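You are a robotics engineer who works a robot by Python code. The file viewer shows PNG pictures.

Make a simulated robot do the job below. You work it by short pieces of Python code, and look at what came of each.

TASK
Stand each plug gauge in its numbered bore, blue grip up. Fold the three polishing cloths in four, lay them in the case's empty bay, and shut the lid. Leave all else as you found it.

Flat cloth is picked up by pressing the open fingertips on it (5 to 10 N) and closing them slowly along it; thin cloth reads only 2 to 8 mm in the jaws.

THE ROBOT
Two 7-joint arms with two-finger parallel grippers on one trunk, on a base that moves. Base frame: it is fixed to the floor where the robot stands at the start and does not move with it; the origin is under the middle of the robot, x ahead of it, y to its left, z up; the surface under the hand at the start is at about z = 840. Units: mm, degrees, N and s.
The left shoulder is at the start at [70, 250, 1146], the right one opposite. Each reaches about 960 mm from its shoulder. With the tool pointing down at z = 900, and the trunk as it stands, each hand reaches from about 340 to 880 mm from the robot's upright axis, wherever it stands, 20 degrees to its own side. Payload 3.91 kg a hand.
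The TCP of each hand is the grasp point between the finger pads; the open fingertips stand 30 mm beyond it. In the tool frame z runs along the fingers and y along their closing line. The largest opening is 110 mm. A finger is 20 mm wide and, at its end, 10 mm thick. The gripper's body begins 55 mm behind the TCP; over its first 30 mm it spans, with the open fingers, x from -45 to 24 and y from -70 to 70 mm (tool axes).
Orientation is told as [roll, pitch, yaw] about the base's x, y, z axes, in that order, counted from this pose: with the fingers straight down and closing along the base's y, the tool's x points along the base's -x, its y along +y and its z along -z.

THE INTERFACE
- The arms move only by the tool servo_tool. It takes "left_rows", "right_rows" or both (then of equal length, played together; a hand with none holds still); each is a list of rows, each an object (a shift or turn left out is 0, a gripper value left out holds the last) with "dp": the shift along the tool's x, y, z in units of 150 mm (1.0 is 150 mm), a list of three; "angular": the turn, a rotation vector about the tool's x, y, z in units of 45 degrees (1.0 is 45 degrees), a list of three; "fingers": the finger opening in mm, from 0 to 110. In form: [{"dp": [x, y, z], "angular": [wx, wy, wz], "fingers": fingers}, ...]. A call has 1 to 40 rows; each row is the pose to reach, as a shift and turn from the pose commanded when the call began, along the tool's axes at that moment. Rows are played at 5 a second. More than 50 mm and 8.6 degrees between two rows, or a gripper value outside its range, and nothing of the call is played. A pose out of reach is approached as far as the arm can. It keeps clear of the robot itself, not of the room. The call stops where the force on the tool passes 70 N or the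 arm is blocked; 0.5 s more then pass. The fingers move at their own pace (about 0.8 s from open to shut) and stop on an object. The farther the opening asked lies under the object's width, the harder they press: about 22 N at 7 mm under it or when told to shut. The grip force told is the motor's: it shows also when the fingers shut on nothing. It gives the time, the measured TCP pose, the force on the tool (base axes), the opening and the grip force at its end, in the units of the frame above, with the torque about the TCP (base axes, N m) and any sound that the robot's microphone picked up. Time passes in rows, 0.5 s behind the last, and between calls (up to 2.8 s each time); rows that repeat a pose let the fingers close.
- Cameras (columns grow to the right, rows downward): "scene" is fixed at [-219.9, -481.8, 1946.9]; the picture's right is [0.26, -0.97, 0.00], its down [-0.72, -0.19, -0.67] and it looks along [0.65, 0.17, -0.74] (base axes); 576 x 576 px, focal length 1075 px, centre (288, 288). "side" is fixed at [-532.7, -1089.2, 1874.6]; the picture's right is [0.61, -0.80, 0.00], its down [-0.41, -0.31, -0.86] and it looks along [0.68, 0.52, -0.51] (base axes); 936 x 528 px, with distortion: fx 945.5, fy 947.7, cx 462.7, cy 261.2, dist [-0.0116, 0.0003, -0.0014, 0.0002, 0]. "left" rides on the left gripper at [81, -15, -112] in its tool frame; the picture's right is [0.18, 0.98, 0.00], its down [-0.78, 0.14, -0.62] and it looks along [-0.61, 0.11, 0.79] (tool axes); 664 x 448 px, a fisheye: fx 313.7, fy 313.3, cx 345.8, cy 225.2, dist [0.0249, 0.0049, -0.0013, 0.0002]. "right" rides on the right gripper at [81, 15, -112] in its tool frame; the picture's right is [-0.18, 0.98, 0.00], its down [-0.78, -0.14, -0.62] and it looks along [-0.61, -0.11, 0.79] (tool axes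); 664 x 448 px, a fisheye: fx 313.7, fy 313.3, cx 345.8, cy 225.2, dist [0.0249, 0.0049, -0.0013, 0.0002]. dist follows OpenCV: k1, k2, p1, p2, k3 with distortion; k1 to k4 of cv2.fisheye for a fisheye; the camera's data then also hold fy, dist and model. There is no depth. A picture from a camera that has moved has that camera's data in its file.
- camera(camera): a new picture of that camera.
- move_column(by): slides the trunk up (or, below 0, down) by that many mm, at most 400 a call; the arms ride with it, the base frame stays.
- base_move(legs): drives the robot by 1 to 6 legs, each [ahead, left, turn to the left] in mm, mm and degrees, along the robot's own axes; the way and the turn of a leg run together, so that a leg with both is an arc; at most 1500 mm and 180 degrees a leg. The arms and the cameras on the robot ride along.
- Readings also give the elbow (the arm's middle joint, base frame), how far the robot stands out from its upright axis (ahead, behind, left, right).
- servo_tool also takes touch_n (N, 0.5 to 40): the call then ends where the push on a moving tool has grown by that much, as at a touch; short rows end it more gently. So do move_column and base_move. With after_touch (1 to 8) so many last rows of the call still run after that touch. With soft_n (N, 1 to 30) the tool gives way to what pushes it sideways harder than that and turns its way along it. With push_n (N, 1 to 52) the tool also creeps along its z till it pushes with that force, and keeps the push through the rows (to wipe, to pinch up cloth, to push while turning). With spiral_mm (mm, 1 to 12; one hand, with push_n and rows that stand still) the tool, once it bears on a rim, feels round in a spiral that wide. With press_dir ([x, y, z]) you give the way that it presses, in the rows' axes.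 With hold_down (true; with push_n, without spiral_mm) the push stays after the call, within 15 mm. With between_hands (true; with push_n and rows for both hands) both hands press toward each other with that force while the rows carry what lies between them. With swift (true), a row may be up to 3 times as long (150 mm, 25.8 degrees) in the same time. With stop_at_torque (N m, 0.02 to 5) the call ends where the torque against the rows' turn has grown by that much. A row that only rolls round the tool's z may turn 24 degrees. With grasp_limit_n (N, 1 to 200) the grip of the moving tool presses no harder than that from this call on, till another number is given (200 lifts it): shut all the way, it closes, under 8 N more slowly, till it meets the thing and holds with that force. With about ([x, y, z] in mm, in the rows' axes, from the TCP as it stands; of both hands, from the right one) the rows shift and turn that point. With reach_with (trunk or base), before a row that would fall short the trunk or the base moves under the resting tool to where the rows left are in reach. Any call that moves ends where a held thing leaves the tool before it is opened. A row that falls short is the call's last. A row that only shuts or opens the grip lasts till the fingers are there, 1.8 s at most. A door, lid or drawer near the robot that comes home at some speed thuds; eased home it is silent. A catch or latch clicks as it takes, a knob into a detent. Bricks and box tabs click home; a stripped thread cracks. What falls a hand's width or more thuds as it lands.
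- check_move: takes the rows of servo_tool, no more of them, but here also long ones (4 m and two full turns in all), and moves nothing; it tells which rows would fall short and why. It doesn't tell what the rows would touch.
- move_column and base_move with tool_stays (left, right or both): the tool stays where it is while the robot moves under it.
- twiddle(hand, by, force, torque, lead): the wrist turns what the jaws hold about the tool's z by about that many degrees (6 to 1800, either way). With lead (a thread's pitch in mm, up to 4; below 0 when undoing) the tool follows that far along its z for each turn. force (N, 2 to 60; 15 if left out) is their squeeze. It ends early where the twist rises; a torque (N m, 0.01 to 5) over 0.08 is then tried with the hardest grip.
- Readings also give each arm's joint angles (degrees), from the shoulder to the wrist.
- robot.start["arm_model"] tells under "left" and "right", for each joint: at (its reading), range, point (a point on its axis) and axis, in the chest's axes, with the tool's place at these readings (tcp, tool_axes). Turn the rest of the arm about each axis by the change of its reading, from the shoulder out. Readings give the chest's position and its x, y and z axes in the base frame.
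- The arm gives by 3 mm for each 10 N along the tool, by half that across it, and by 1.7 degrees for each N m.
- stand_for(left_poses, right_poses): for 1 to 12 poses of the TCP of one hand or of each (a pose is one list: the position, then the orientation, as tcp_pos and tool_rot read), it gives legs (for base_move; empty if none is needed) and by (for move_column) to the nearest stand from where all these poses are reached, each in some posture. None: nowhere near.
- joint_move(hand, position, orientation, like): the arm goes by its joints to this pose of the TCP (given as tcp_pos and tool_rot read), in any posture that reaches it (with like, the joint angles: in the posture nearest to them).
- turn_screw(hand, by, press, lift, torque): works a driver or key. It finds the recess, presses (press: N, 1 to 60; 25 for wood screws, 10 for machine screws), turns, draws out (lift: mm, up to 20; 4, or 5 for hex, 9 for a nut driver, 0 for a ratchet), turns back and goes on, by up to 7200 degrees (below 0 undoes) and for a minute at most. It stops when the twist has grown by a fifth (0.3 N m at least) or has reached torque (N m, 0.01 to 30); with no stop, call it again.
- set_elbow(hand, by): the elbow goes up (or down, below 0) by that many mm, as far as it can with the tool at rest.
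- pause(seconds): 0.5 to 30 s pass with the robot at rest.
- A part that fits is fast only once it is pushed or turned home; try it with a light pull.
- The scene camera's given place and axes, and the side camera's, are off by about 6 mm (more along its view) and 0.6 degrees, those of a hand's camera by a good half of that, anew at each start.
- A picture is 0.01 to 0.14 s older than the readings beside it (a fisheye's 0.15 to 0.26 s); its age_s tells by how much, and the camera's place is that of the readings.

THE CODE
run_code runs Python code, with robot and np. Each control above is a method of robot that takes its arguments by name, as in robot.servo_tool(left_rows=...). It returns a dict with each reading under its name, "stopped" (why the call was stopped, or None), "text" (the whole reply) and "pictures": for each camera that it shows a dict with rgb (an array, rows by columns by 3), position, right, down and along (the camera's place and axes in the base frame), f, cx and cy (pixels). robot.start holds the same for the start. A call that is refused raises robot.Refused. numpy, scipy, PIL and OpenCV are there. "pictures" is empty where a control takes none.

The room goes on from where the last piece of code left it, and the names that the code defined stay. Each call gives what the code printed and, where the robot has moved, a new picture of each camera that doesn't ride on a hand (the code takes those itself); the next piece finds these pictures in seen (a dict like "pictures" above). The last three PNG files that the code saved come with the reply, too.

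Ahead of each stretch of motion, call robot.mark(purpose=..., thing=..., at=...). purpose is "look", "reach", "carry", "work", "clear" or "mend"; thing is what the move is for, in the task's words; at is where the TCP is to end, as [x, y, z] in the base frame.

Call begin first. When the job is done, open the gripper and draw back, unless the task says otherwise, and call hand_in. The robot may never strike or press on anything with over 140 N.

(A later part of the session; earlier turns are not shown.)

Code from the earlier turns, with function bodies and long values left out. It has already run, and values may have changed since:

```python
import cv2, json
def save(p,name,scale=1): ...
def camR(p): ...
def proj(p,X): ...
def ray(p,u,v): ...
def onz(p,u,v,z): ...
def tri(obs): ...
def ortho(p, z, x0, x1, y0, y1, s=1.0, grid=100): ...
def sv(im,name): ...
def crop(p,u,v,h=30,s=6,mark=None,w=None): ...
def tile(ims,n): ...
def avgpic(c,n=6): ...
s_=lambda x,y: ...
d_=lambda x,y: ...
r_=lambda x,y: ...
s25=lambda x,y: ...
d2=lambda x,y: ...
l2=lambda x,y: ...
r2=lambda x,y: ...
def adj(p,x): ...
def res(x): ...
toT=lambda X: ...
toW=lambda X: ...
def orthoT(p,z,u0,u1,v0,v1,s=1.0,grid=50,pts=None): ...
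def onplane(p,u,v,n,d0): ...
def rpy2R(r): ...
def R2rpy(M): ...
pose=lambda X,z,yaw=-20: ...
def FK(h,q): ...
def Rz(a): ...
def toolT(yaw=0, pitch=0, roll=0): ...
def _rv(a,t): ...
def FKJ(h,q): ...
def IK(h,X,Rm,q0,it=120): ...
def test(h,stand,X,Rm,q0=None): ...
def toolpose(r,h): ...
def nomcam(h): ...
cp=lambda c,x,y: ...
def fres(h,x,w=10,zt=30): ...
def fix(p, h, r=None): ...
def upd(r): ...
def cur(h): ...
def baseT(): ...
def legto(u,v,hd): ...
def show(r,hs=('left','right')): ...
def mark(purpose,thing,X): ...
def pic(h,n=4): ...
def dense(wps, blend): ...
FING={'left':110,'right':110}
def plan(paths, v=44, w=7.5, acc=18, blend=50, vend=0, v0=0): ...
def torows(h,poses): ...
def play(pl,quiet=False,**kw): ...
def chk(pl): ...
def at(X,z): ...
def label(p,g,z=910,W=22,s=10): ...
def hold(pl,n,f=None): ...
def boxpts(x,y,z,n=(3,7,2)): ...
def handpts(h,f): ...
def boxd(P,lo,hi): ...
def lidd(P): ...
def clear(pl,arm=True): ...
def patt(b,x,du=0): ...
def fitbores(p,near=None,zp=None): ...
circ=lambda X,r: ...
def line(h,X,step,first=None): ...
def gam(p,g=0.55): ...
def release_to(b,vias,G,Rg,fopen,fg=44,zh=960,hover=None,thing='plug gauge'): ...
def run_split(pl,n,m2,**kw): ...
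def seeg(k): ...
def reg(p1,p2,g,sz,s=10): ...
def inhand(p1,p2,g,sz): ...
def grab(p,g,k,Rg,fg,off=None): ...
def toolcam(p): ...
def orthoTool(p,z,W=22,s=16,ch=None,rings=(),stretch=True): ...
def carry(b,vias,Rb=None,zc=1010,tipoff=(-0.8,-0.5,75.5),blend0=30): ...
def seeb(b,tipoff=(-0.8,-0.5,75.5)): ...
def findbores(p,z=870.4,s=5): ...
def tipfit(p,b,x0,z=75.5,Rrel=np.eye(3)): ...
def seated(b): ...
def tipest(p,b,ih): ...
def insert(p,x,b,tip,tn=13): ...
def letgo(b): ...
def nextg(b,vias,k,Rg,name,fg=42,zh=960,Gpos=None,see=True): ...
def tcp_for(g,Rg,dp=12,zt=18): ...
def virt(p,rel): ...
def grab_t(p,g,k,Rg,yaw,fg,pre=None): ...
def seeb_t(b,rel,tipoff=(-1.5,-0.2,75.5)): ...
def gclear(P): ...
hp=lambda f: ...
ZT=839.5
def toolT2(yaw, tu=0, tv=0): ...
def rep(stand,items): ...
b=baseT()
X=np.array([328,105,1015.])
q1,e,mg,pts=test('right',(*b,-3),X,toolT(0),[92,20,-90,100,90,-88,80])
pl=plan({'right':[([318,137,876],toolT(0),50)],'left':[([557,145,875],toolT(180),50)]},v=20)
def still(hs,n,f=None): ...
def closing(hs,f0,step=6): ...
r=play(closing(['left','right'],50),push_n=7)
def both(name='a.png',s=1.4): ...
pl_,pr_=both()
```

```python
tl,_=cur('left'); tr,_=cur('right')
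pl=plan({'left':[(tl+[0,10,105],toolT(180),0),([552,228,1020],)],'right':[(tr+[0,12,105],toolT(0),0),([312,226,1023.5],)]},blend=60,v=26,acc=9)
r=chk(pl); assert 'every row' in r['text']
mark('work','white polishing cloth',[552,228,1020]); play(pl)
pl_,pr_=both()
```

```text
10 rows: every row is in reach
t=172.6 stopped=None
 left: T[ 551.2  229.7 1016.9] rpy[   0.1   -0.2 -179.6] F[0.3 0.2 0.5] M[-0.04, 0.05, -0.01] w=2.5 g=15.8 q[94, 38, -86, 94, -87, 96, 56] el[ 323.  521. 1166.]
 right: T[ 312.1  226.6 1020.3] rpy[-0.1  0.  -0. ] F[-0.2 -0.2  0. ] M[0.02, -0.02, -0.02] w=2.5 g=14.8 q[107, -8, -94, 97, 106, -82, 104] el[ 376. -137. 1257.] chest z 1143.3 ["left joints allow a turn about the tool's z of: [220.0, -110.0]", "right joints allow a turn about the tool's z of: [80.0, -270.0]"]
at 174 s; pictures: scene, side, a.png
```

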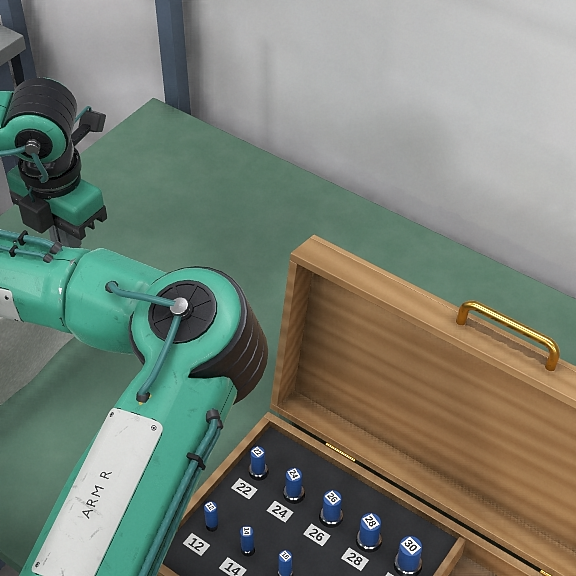

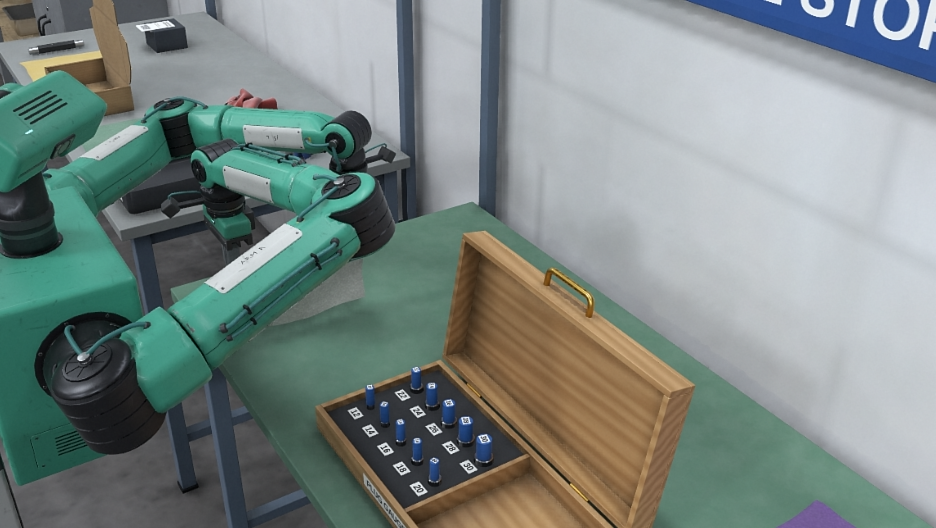

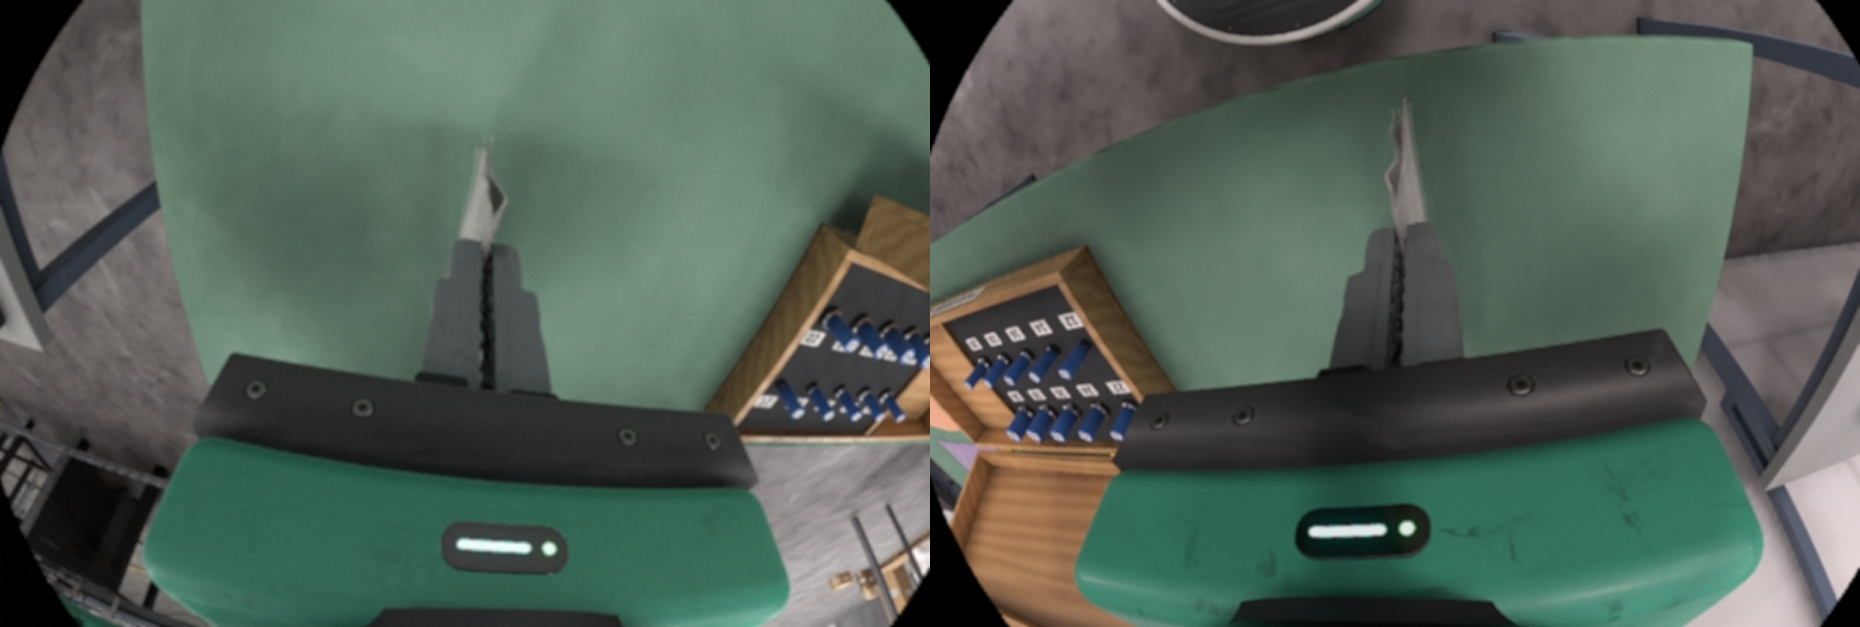

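```python
def tipw(X,Rm,f=None): return (np.array(X,float)-30*Rm[:,2],Rm,f)
ZC={'left':841.9,'right':845.5}
def laypath(h,u0,u1,yaw,vs,zs,tilts): return [tipw([u0+(u1-u0)*(i+1)/len(vs),v,ZC[h]+z],toolT2(yaw,0,-a),0) for i,(v,z,a) in enumerate(zip(vs,zs,tilts))]
vs,zs,ti=[212,140,84],[120,50,11],[5,22,30]
pl=plan({'left':laypath('left',551,536,180,vs,zs,ti),'right':laypath('right',312,297,0,vs,zs,ti)},blend=40,v=22,acc=8)
clear(pl); r=chk(pl); print('lowest',[min((handpts(h,3)@Rm.T+X)[:,2].min() for X,Rm,F in ps).round() for h,ps in pl.items()])
for h,ps in pl.items():
    X,Rm,F=ps[-1]; P=handpts(h,20)@Rm.T+X; print(h,'case',boxd(P,[325,-553,830],[565,-60,888]).min().round(),'gauges',round(gclear(P)))
assert 'every row' in r['text']
mark('work','white polishing cloth',pl['left'][-1][0]); play(pl)
pl_,pr_=both()
```

```text
clearance hand/arm/joint margin {'left': (8, 14, 21), 'right': (230, 169, 14)}
13 rows: every row is in reach
lowest [np.float64(847.0), np.float64(851.0)]
left case 32.0 gauges 37
right case 35.0 gauges 71
t=177.8 stopped=None
 left: T[535.9  67.8 878.9] rpy[-29.9   0.  179.7] F[0.5 0.4 1.1] M[-0.15, 0.05, 0.03] w=2.5 g=16.2 q[93, 5, -109, 78, -93, 100, 72] el[ 399.  302. 1157.]
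 right: T[297.2  67.4 883. ] rpy[30.   0.1 -0. ] F[-0.6  0.3  0.2] M[-0.07, -0.07, -0.06] w=2.5 g=15.6 q[89, 28, -107, 130, 69, -49, 109] el[ 363. -381. 1133.] chest z 1143.9 ["left joints allow a turn about the tool's z of: [240.0, -100.0]", "right joints allow a turn about the tool's z of: [70.0, -360.0]"]
at 178 s; pictures: scene, side, a.png
```

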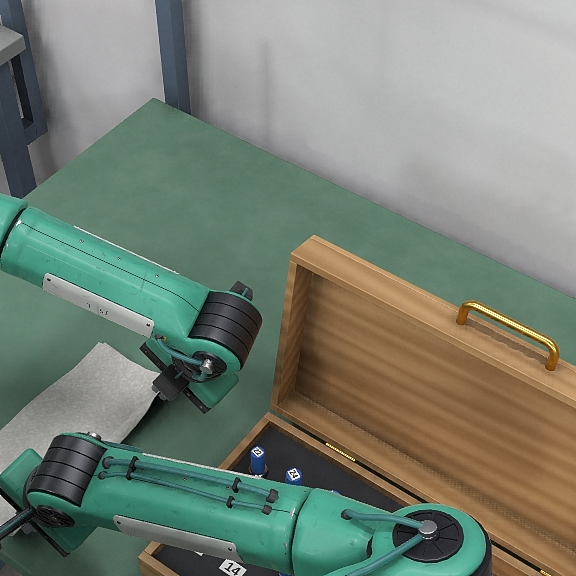

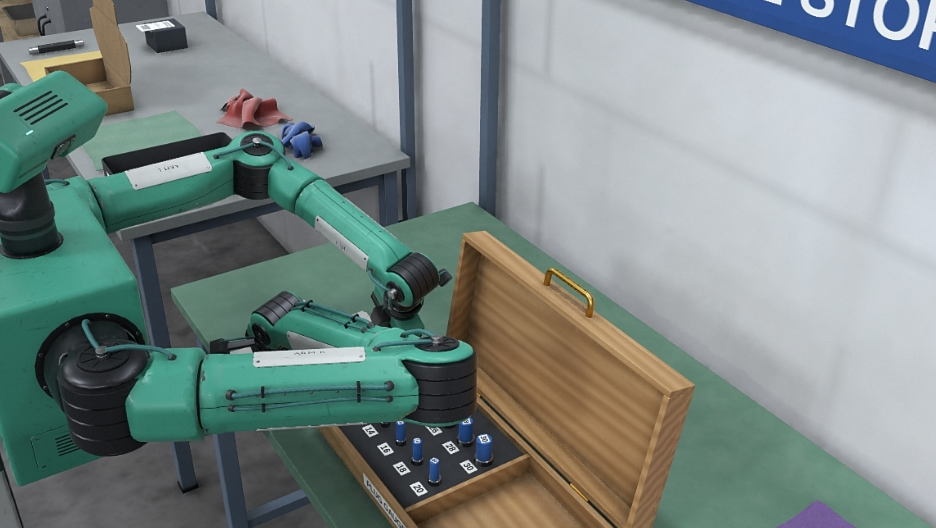

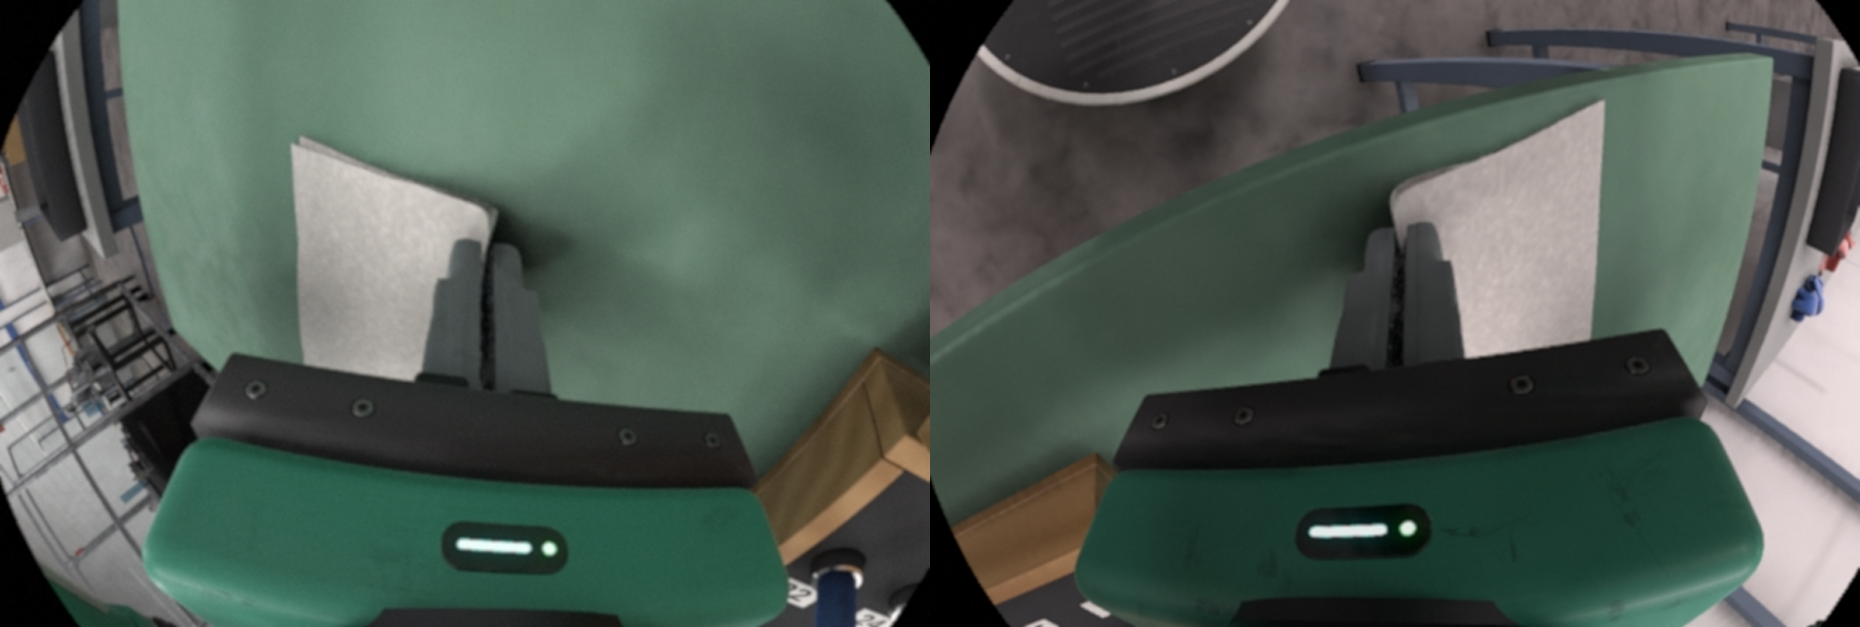

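```python
def relpath(h,yaw,f=20):
    t,Rm=cur(h); tip=t+30*Rm[:,2]
    return [tipw(tip+[0,-5,12],toolT2(yaw,0,-27),f),tipw(tip+[0,-12,42],toolT2(yaw,0,-14),f)]
for tl_,sp in [(0,100),(5,100),(10,100),(0,112),(4,112)]:
    pl=plan({'left':relpath('left',180)+[tipw([470,190,930],toolT2(225,0,0),50),tipw([415,131+sp/2,900],toolT2(270,0,tl_),50),tipw([415,131+sp/2,845],toolT2(270,0,tl_),50)],
             'right':relpath('right',0)+[tipw([350,60,930],toolT2(45,0,-5),50),tipw([415,131-sp/2,900],toolT2(90,0,-tl_),50),tipw([415,131-sp/2,845],toolT2(90,0,-tl_),50)]},blend=30)
    print(tl_,sp,end=' '); chk(pl)
clear(pl)
sv(tile([orthoT(q,z,250,620,-40,330,2.2,20) for q,z in ((pl_,842),(pr_,845),(pic('scene'),844))],3),'a.png')
```

```text
0 100 19 rows: every row is in reach
5 100 19 rows: every row is in reach
10 100 19 rows: every row is in reach
0 112 19 rows: every row is in reach
4 112 19 rows: every row is in reach
clearance hand/arm/joint margin {'left': (10, 17, 6), 'right': (127, 139, 14)}
at 178 s; pictures: scene, side
```

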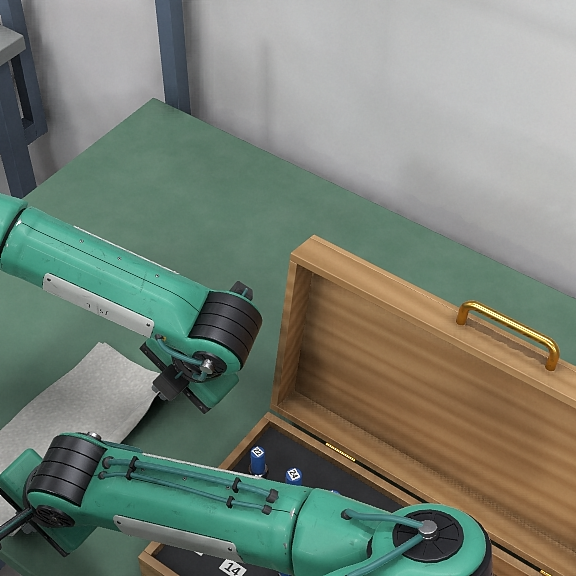

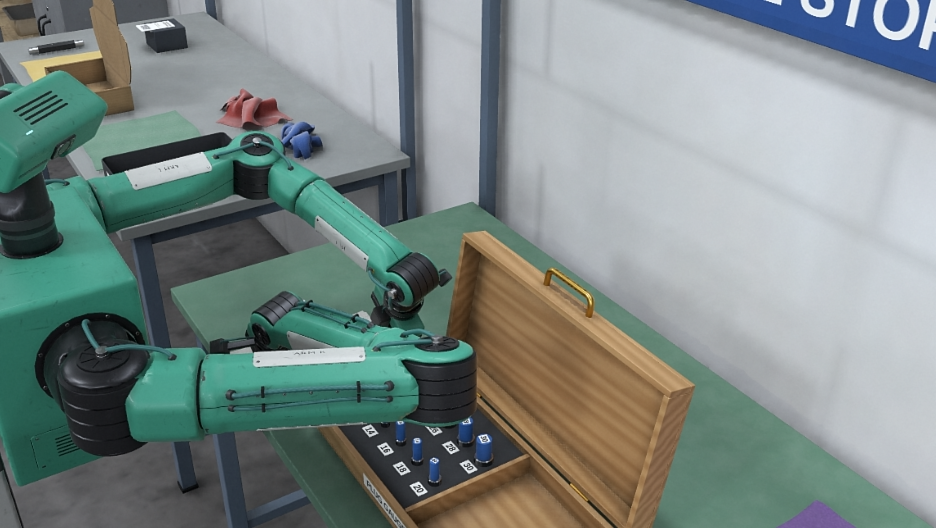

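```python
from scipy.spatial import cKDTree
def hpd(h,f):
    sy=-1 if h=='left' else 1
    P=[boxpts((-45,24),(-72,72),(-85,-55),(6,12,3)),boxpts((-46,36),(-78,78),(-135,-85),(6,12,4)),boxpts((62,108),(sy*15-22,sy*15+22),(-140,-100),(3,3,3)),boxpts((-10,10),(-f/2-17,f/2+17),(-55,30),(2,5,6))]
    P.append(np.array([[46*np.cos(a),46*np.sin(a),z] for a in np.arange(0,6.28,0.26) for z in (-150,-170,-190,-210,-230)]))
    return np.vstack(P)
def hh(pl):
    d=[round(cKDTree(hpd('left',a[2])@a[1].T+a[0]).query(hpd('right',b[2])@b[1].T+b[0])[0].min()) for a,b in zip(pl['left'],pl['right'])]; print('hand-hand',d); return min(d)
def openrow(f,dz=3):
    pl={h:[(cur(h)[0]+[0,0,dz],cur(h)[1],f)] for h in ('left','right')}; return play(pl,quiet=True)
FING['left']=FING['right']=20
pl=plan({'left':relpath('left',180)+[tipw([490,190,915],toolT2(215,0,0),50),tipw([415,131+56,895],toolT2(270,0,4),50)],
         'right':relpath('right',0)+[tipw([325,55,918],toolT2(35,0,-5),50),tipw([415,131-56,898],toolT2(90,0,-4),50)]},blend=30)
r=chk(pl); d=hh(pl); c=clear(pl); print([round(lidd(handpts('left',F)@Rm_.T+X).min()) for X,Rm_,F in pl['left']])
print('gauges',min(round(gclear(handpts('right',F)@Rm_.T+X)) for X,Rm_,F in pl['right']))
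assert d>20 and 'every row' in r['text']
mark('clear','white polishing cloth',cur('left')[0]); openrow(20)
mark('reach','white polishing cloth',[415,184,873]); play(pl)
pl_,pr_=both('b.png')
sv(tile([orthoT(q,z,250,620,20,250,2.6,20) for q,z in ((pl_,843),(pr_,845),(pic('scene'),844))],3),'a.png')
```

```text
17 rows: every row is in reach
hand-hand [146, 147, 144, 136, 128, 123, 119, 115, 108, 98, 85, 69, 56, 45, 38, 35, 34]
clearance hand/arm/joint margin {'left': (10, 17, 7), 'right': (134, 148, 14)}
[10, 14, 28, 51, 79, 116, 150, 171, 182, 189, 196, 201, 207, 214, 223, 229, 232]
gauges 70
t=183.0 stopped=None
 left: T[414.4 189.8 925.1] rpy[  0.1  -3.7 -90. ] F[0.3 0.5 0.6] M[-0.07, 0.04, 0.0] w=50.6 g=0.1 q[92, 44, -97, 120, -91, 81, 166] el[ 299.  553. 1153.]
 right: T[414.   73.1 929.3] rpy[-0.2 -4.1 89.7] F[-0.3 -0.   0.1] M[0.01, -0.03, -0.02] w=50.6 g=0.1 q[99, 16, -103, 107, 95, -73, 0] el[ 386. -302. 1202.] chest z 1143.1 ["left joints allow a turn about the tool's z of: [170.0, 0.0]", "right joints allow a turn about the tool's z of: [150.0, -170.0]"]
at 183 s; pictures: scene, side, b.png, a.png
```

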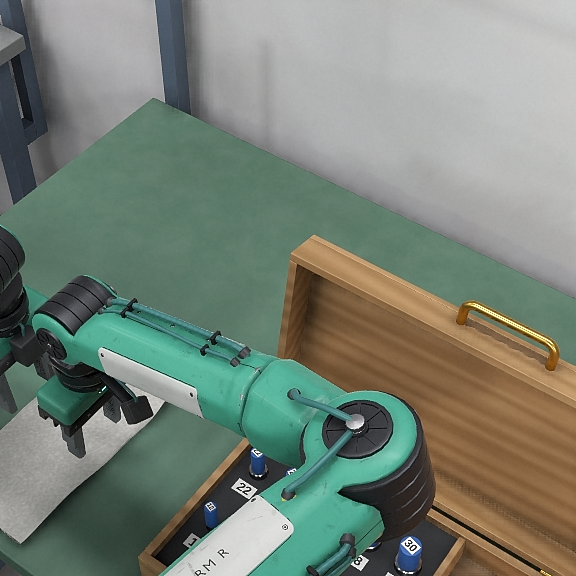

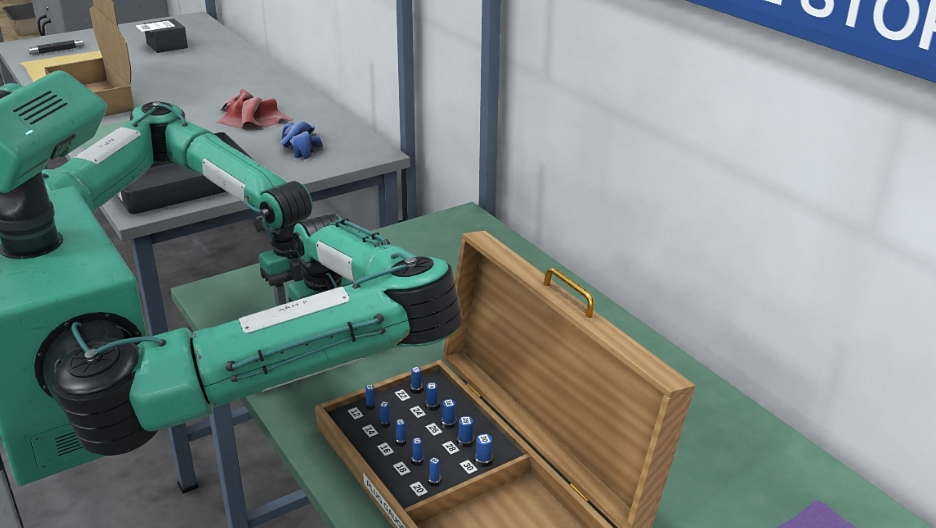

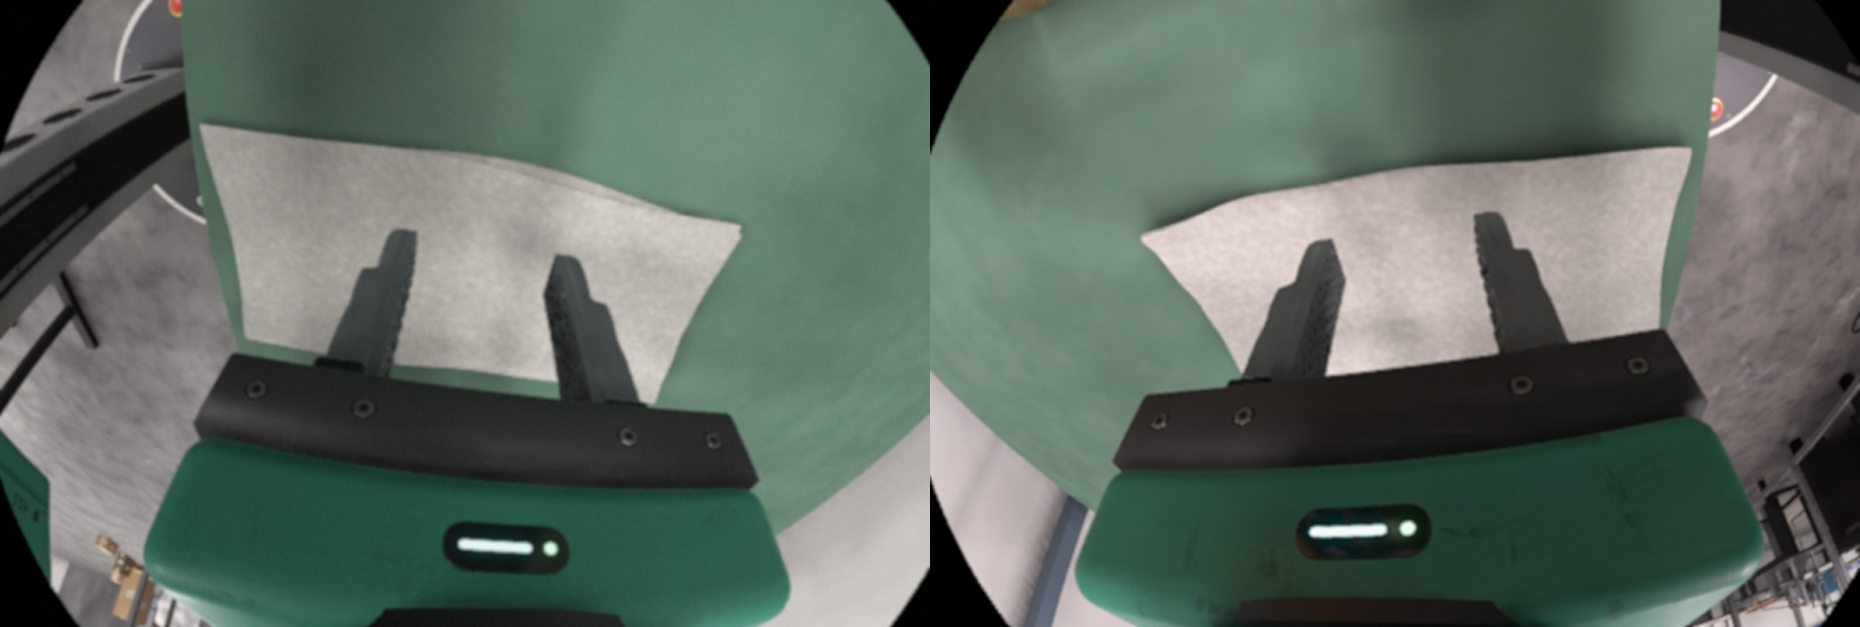

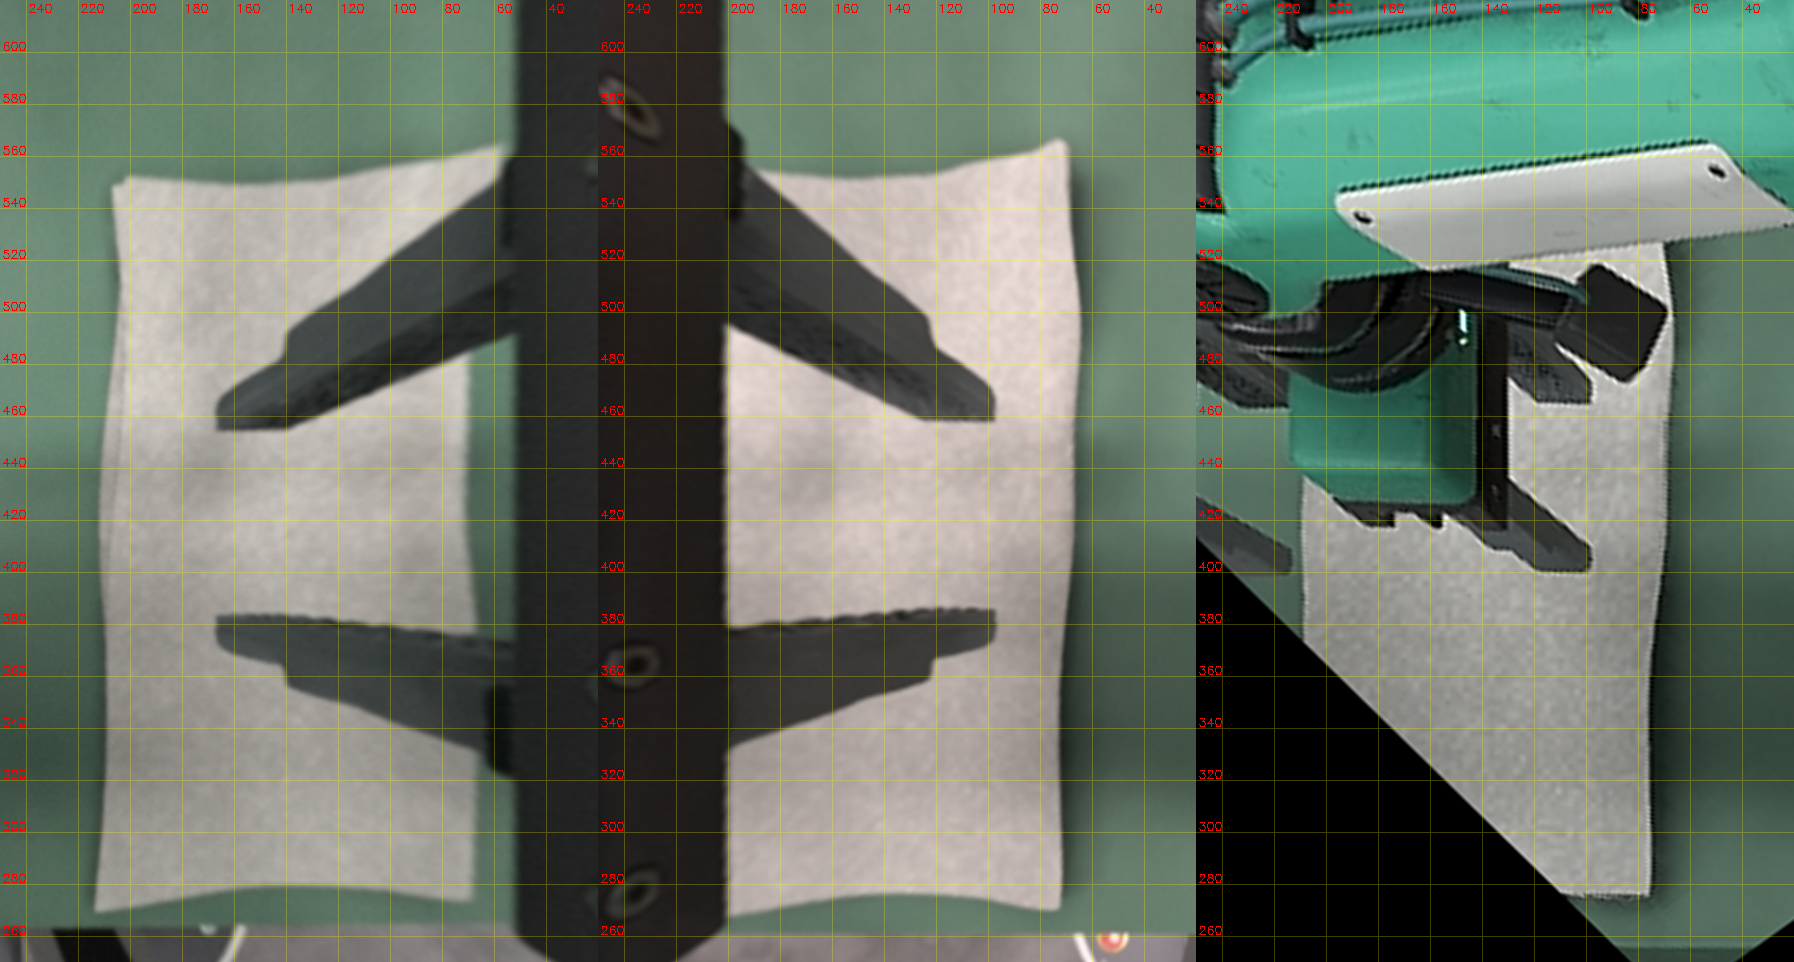

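```python
pl=plan({'left':[tipw([411.5,190,847],toolT2(270,0,4),50)],'right':[tipw([417,85,850.5],toolT2(90,0,-4),50)]},v=24)
assert hh(pl)>20
play(pl,quiet=True)
mark('work','white polishing cloth',[411.5,192,873])
r=play(still(['left','right'],4),push_n=8)
assert min(r['left_wrist_force'][2],r['right_wrist_force'][2])>5
r=play(closing(['left','right'],50),push_n=8)
pl_,pr_=both()
```

```text
hand-hand [33, 31, 29, 28]
t=185.6 stopped=None
 left: T[411.5 191.1 873. ] rpy[  0.   -4.4 -90. ] F[0.2 0.7 9.8] M[0.01, 0.09, 0.01] w=50.6 g=0.2 q[88, 44, -101, 119, -96, 76, 165] el[ 299.  553. 1129.]
 right: T[417.1  83.7 877.3] rpy[-0.1 -3.8 90.3] F[ 0.5 -0.   9. ] M[-0.05, -0.08, -0.01] w=49.7 g=0.1 q[95, 13, -106, 104, 90, -70, 0] el[ 392. -285. 1169.] chest z 1143.1 ["left joints allow a turn about the tool's z of: [160.0, 0.0]", "right joints allow a turn about the tool's z of: [140.0, -170.0]"]
t=194.6 stopped=None
 left: T[411.9 190.7 873.2] rpy[ -0.   -4.5 -89.9] F[ 0.6 -0.8 10.2] M[-0.09, -0.02, 0.0] w=7.6 g=3.1 q[88, 44, -100, 119, -96, 76, 165] el[ 298.  553. 1128.]
 right: T[416.9  83.7 878.9] rpy[-0.3 -4.  90. ] F[-0.   0.6  8. ] M[0.01, -0.1, -0.01] w=7.9 g=21.1 q[95, 14, -106, 104, 90, -70, 0] el[ 393. -287. 1169.] chest z 1142.8 ["left joints allow a turn about the tool's z of: [160.0, 0.0]", "right joints allow a turn about the tool's z of: [140.0, -170.0]"]
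at 195 s; pictures: scene, side, a.png
```

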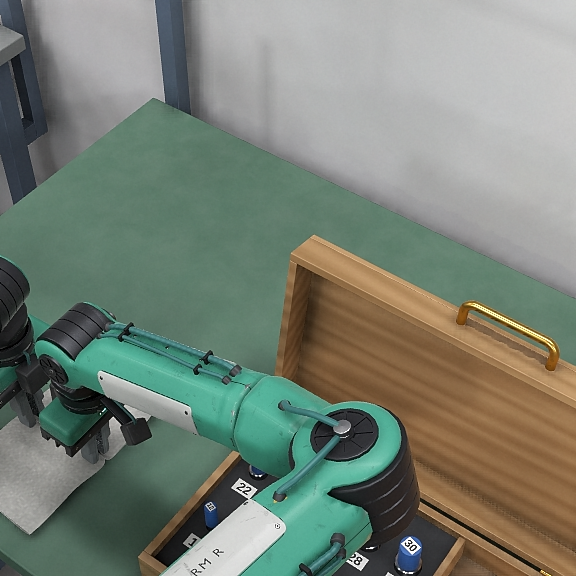

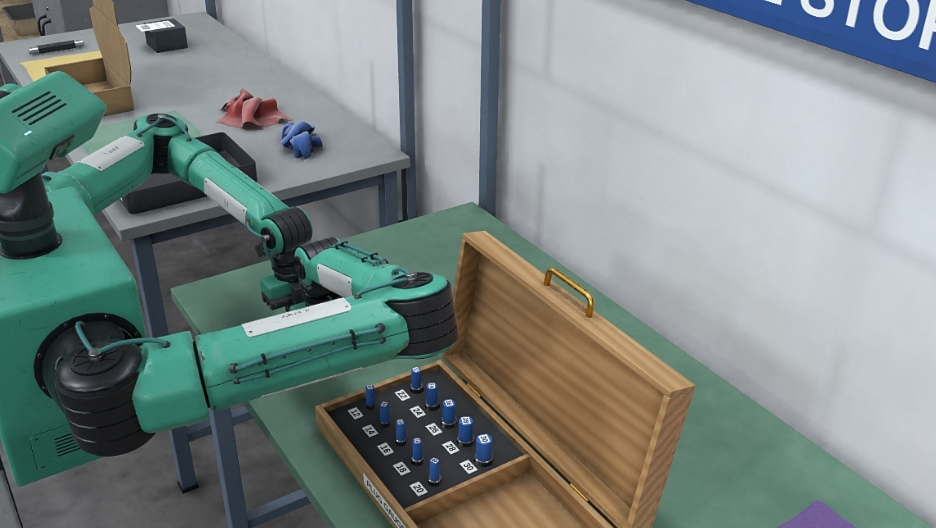

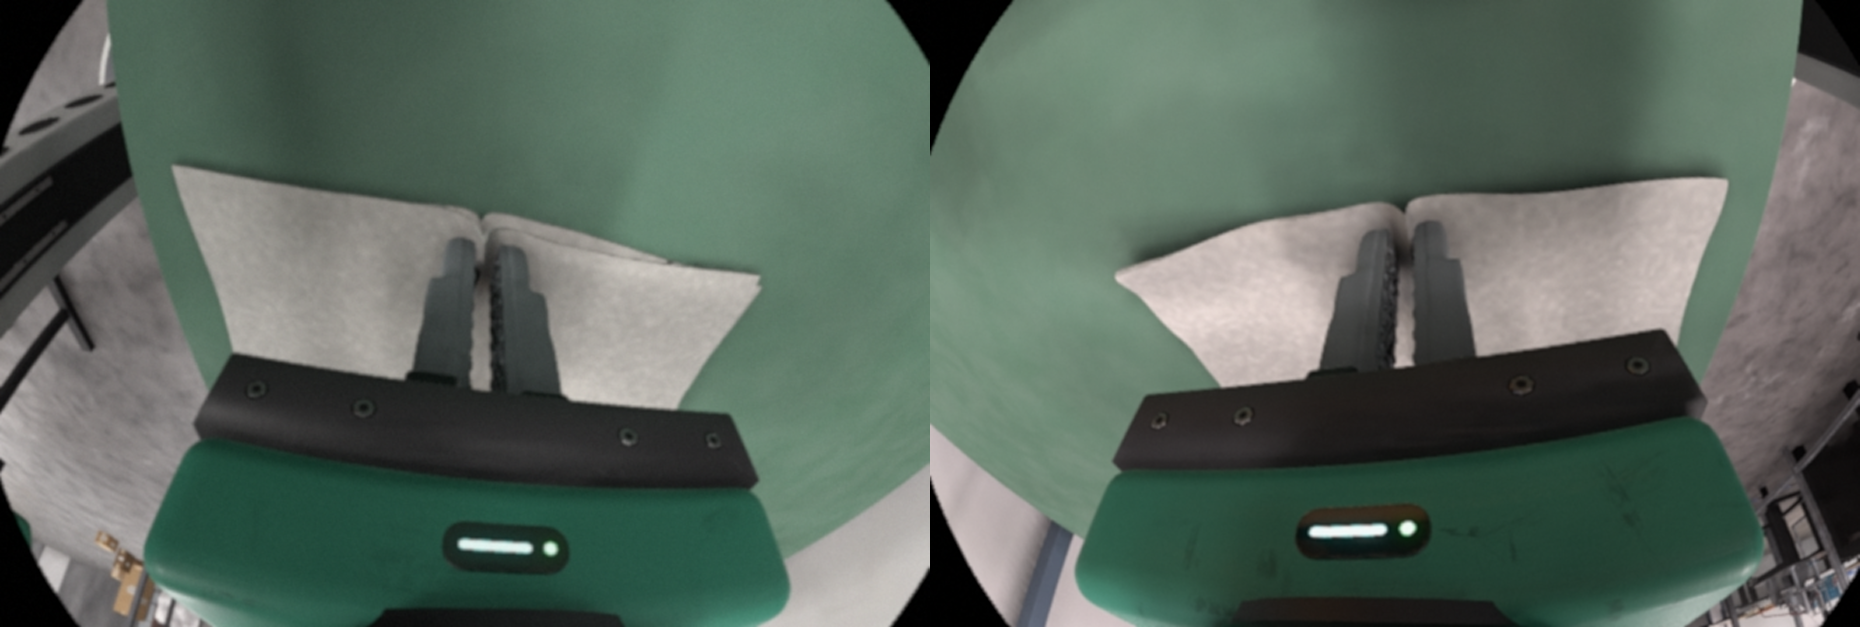

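```python
r=play(still(['left'],1,0.0)); print(r['right_width'],r['right_finger_force'])
pl_=pic('left',5); sv(tile([crop(gam(pl_,0.8),345,175,45,9),crop(gam(pr_,0.8),338,170,45,9)],2),'a.png')
```

```text
t=194.9 stopped=None
 left: T[411.9 190.7 873.3] rpy[ -0.   -4.5 -89.9] F[ 1.1 -0.7  9.2] M[-0.14, -0.01, 0.0] w=7.6 g=2.8 q[88, 44, -100, 119, -96, 76, 165] el[ 298.  553. 1128.] chest z 1142.9 ["left joints allow a turn about the tool's z of: [160.0, 0.0]"]
7.9 21.2
at 195 s; pictures: scene, side, a.png
```

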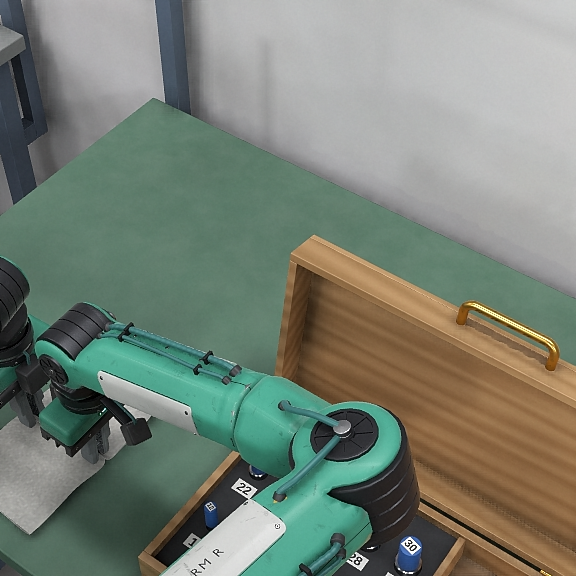

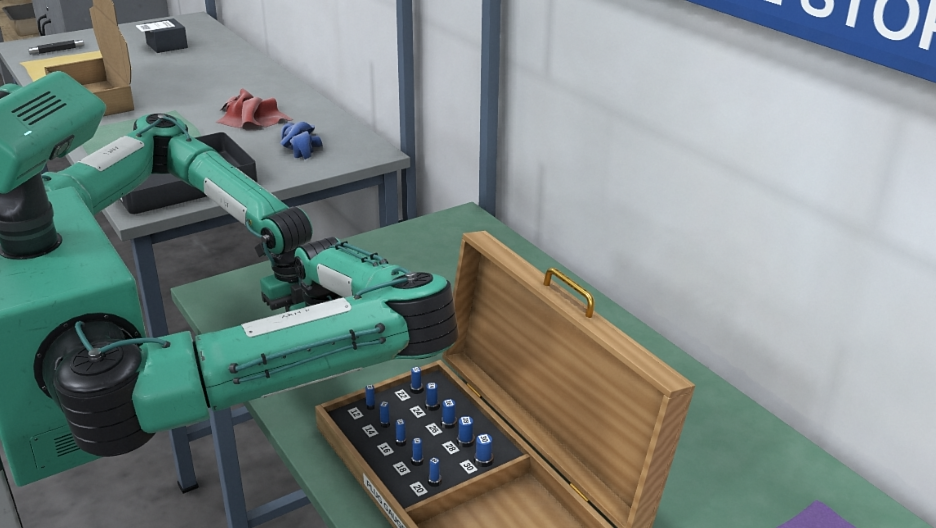

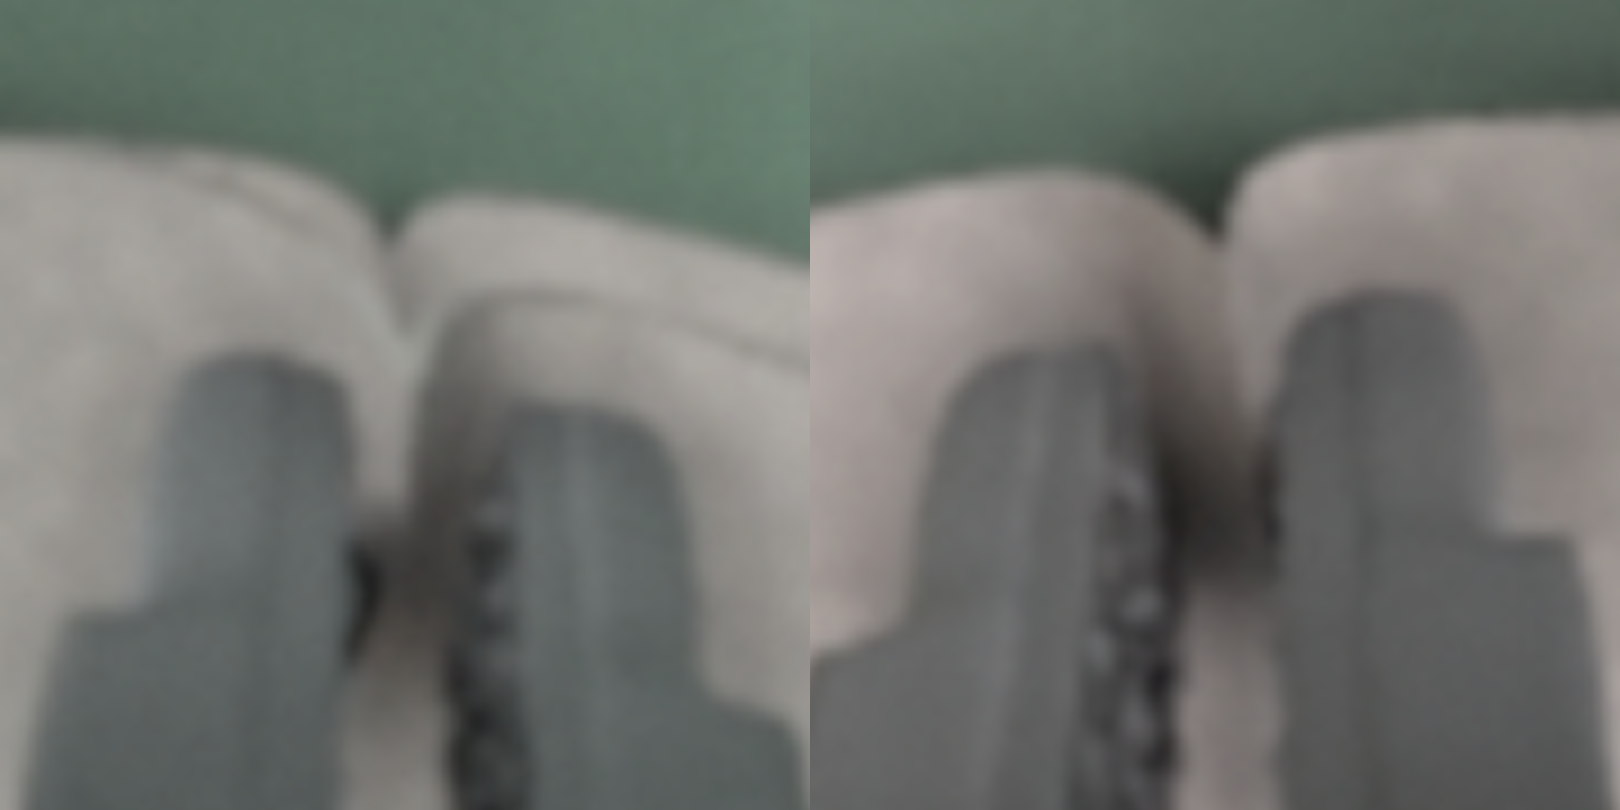

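```python
r=play(still(['left'],2,0.0),grasp_limit_n=20); print(r['text'])
```

```text
t=195.4 stopped=None
 left: T[411.9 190.7 873.3] rpy[ -0.   -4.5 -89.9] F[ 1.  -1.1  9.1] M[-0.08, -0.01, 0.0] w=7.6 g=3.2 q[88, 44, -100, 119, -96, 76, 165] el[ 298.  553. 1128.] chest z 1142.8 ["left joints allow a turn about the tool's z of: [160.0, 0.0]"]
t: 195.4
left_tcp_pos: [452.3, 38.3, 873.3]
left_tool_rot: [0.0, -4.5, -109.9]
left_wrist_force: [0.6, -1.4, 9.1]
left_mean force: [0.69, -1.36, 9.2]
left_torque: [-0.08, 0.02, 0.0]
left_width: 7.6
left_finger_force: 3.2
left_joint angles: [87.8, 44.2, -100.3, 119.1, -96.2, 76.1, 165.4]
left_elbow: [468.9, 417.8, 1128.1]
right_tcp_pos: [420.4, -63.9, 878.9]
right_tool_rot: [-0.3, -4.0, 70.0]
right_wrist_force: [0.2, 0.8, 8.2]
right_mean force: [0.29, 0.75, 8.14]
right_torque: [-0.03, -0.11, -0.01]
right_width: 7.9
right_finger_force: 20.9
right_joint angles: [94.6, 13.5, -106.0, 104.1, 90.3, -70.4, 0.1]
right_elbow: [271.0, -404.0, 1169.0]
left joints allow a turn about the tool's z of: [160.0, 0.0]
trunk travel left (down, up): [-579.0, 361.0]
robot x, y, heading: [-52.1, 59.0, -19.8]
stands out: [540.0, 290.0, 590.0, 390.0]
chest position: [-50.5, 59.1, 1142.8]
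chest axes: [[0.9403, -0.3405, -0.0029], [0.3405, 0.9403, -0.0005], [0.0029, -0.0005, 1.0]]
at 195 s; pictures: scene, side
```

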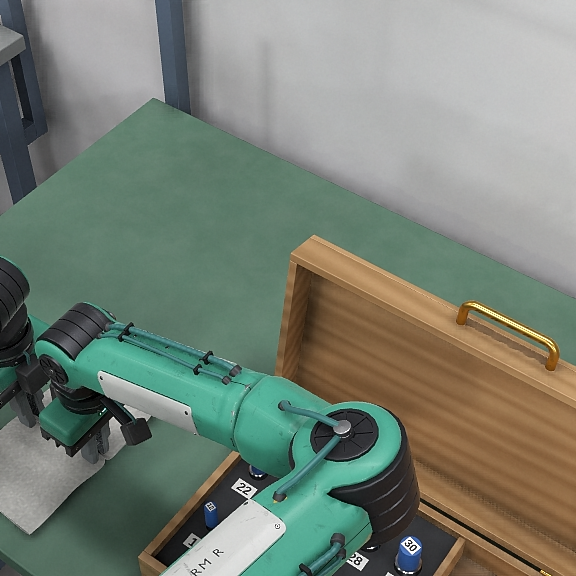

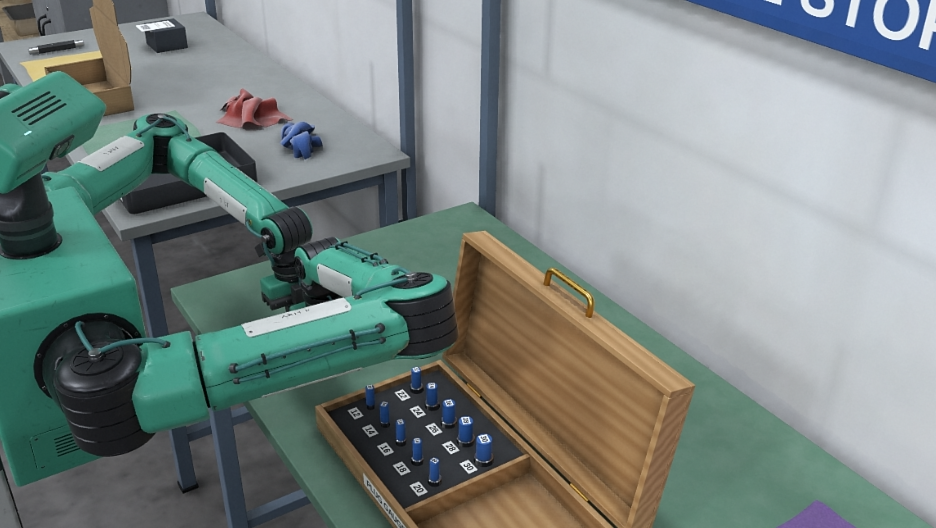

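```python
mark('mend','white polishing cloth',cur('left')[0])
t,Rm=cur('left'); r=play({'left':[(t,Rm,13.0),(t,Rm,0.0)]},grasp_limit_n=200)
pl_=pic('left',5); sv(tile([crop(gam(pl_,0.8),345,175,45,9)],1),'a.png')
```

```text
t=201.9 stopped=None
 left: T[411.4 190.9 874.4] rpy[ -0.2  -4.7 -89.9] F[0.1 0.4 0.6] M[-0.06, -0.01, 0.01] w=4.1 g=4.1 q[88, 44, -100, 119, -96, 76, 165] el[ 298.  554. 1128.] chest z 1143.0 ["left joints allow a turn about the tool's z of: [160.0, 0.0]"]
at 202 s; pictures: scene, side, a.png
```

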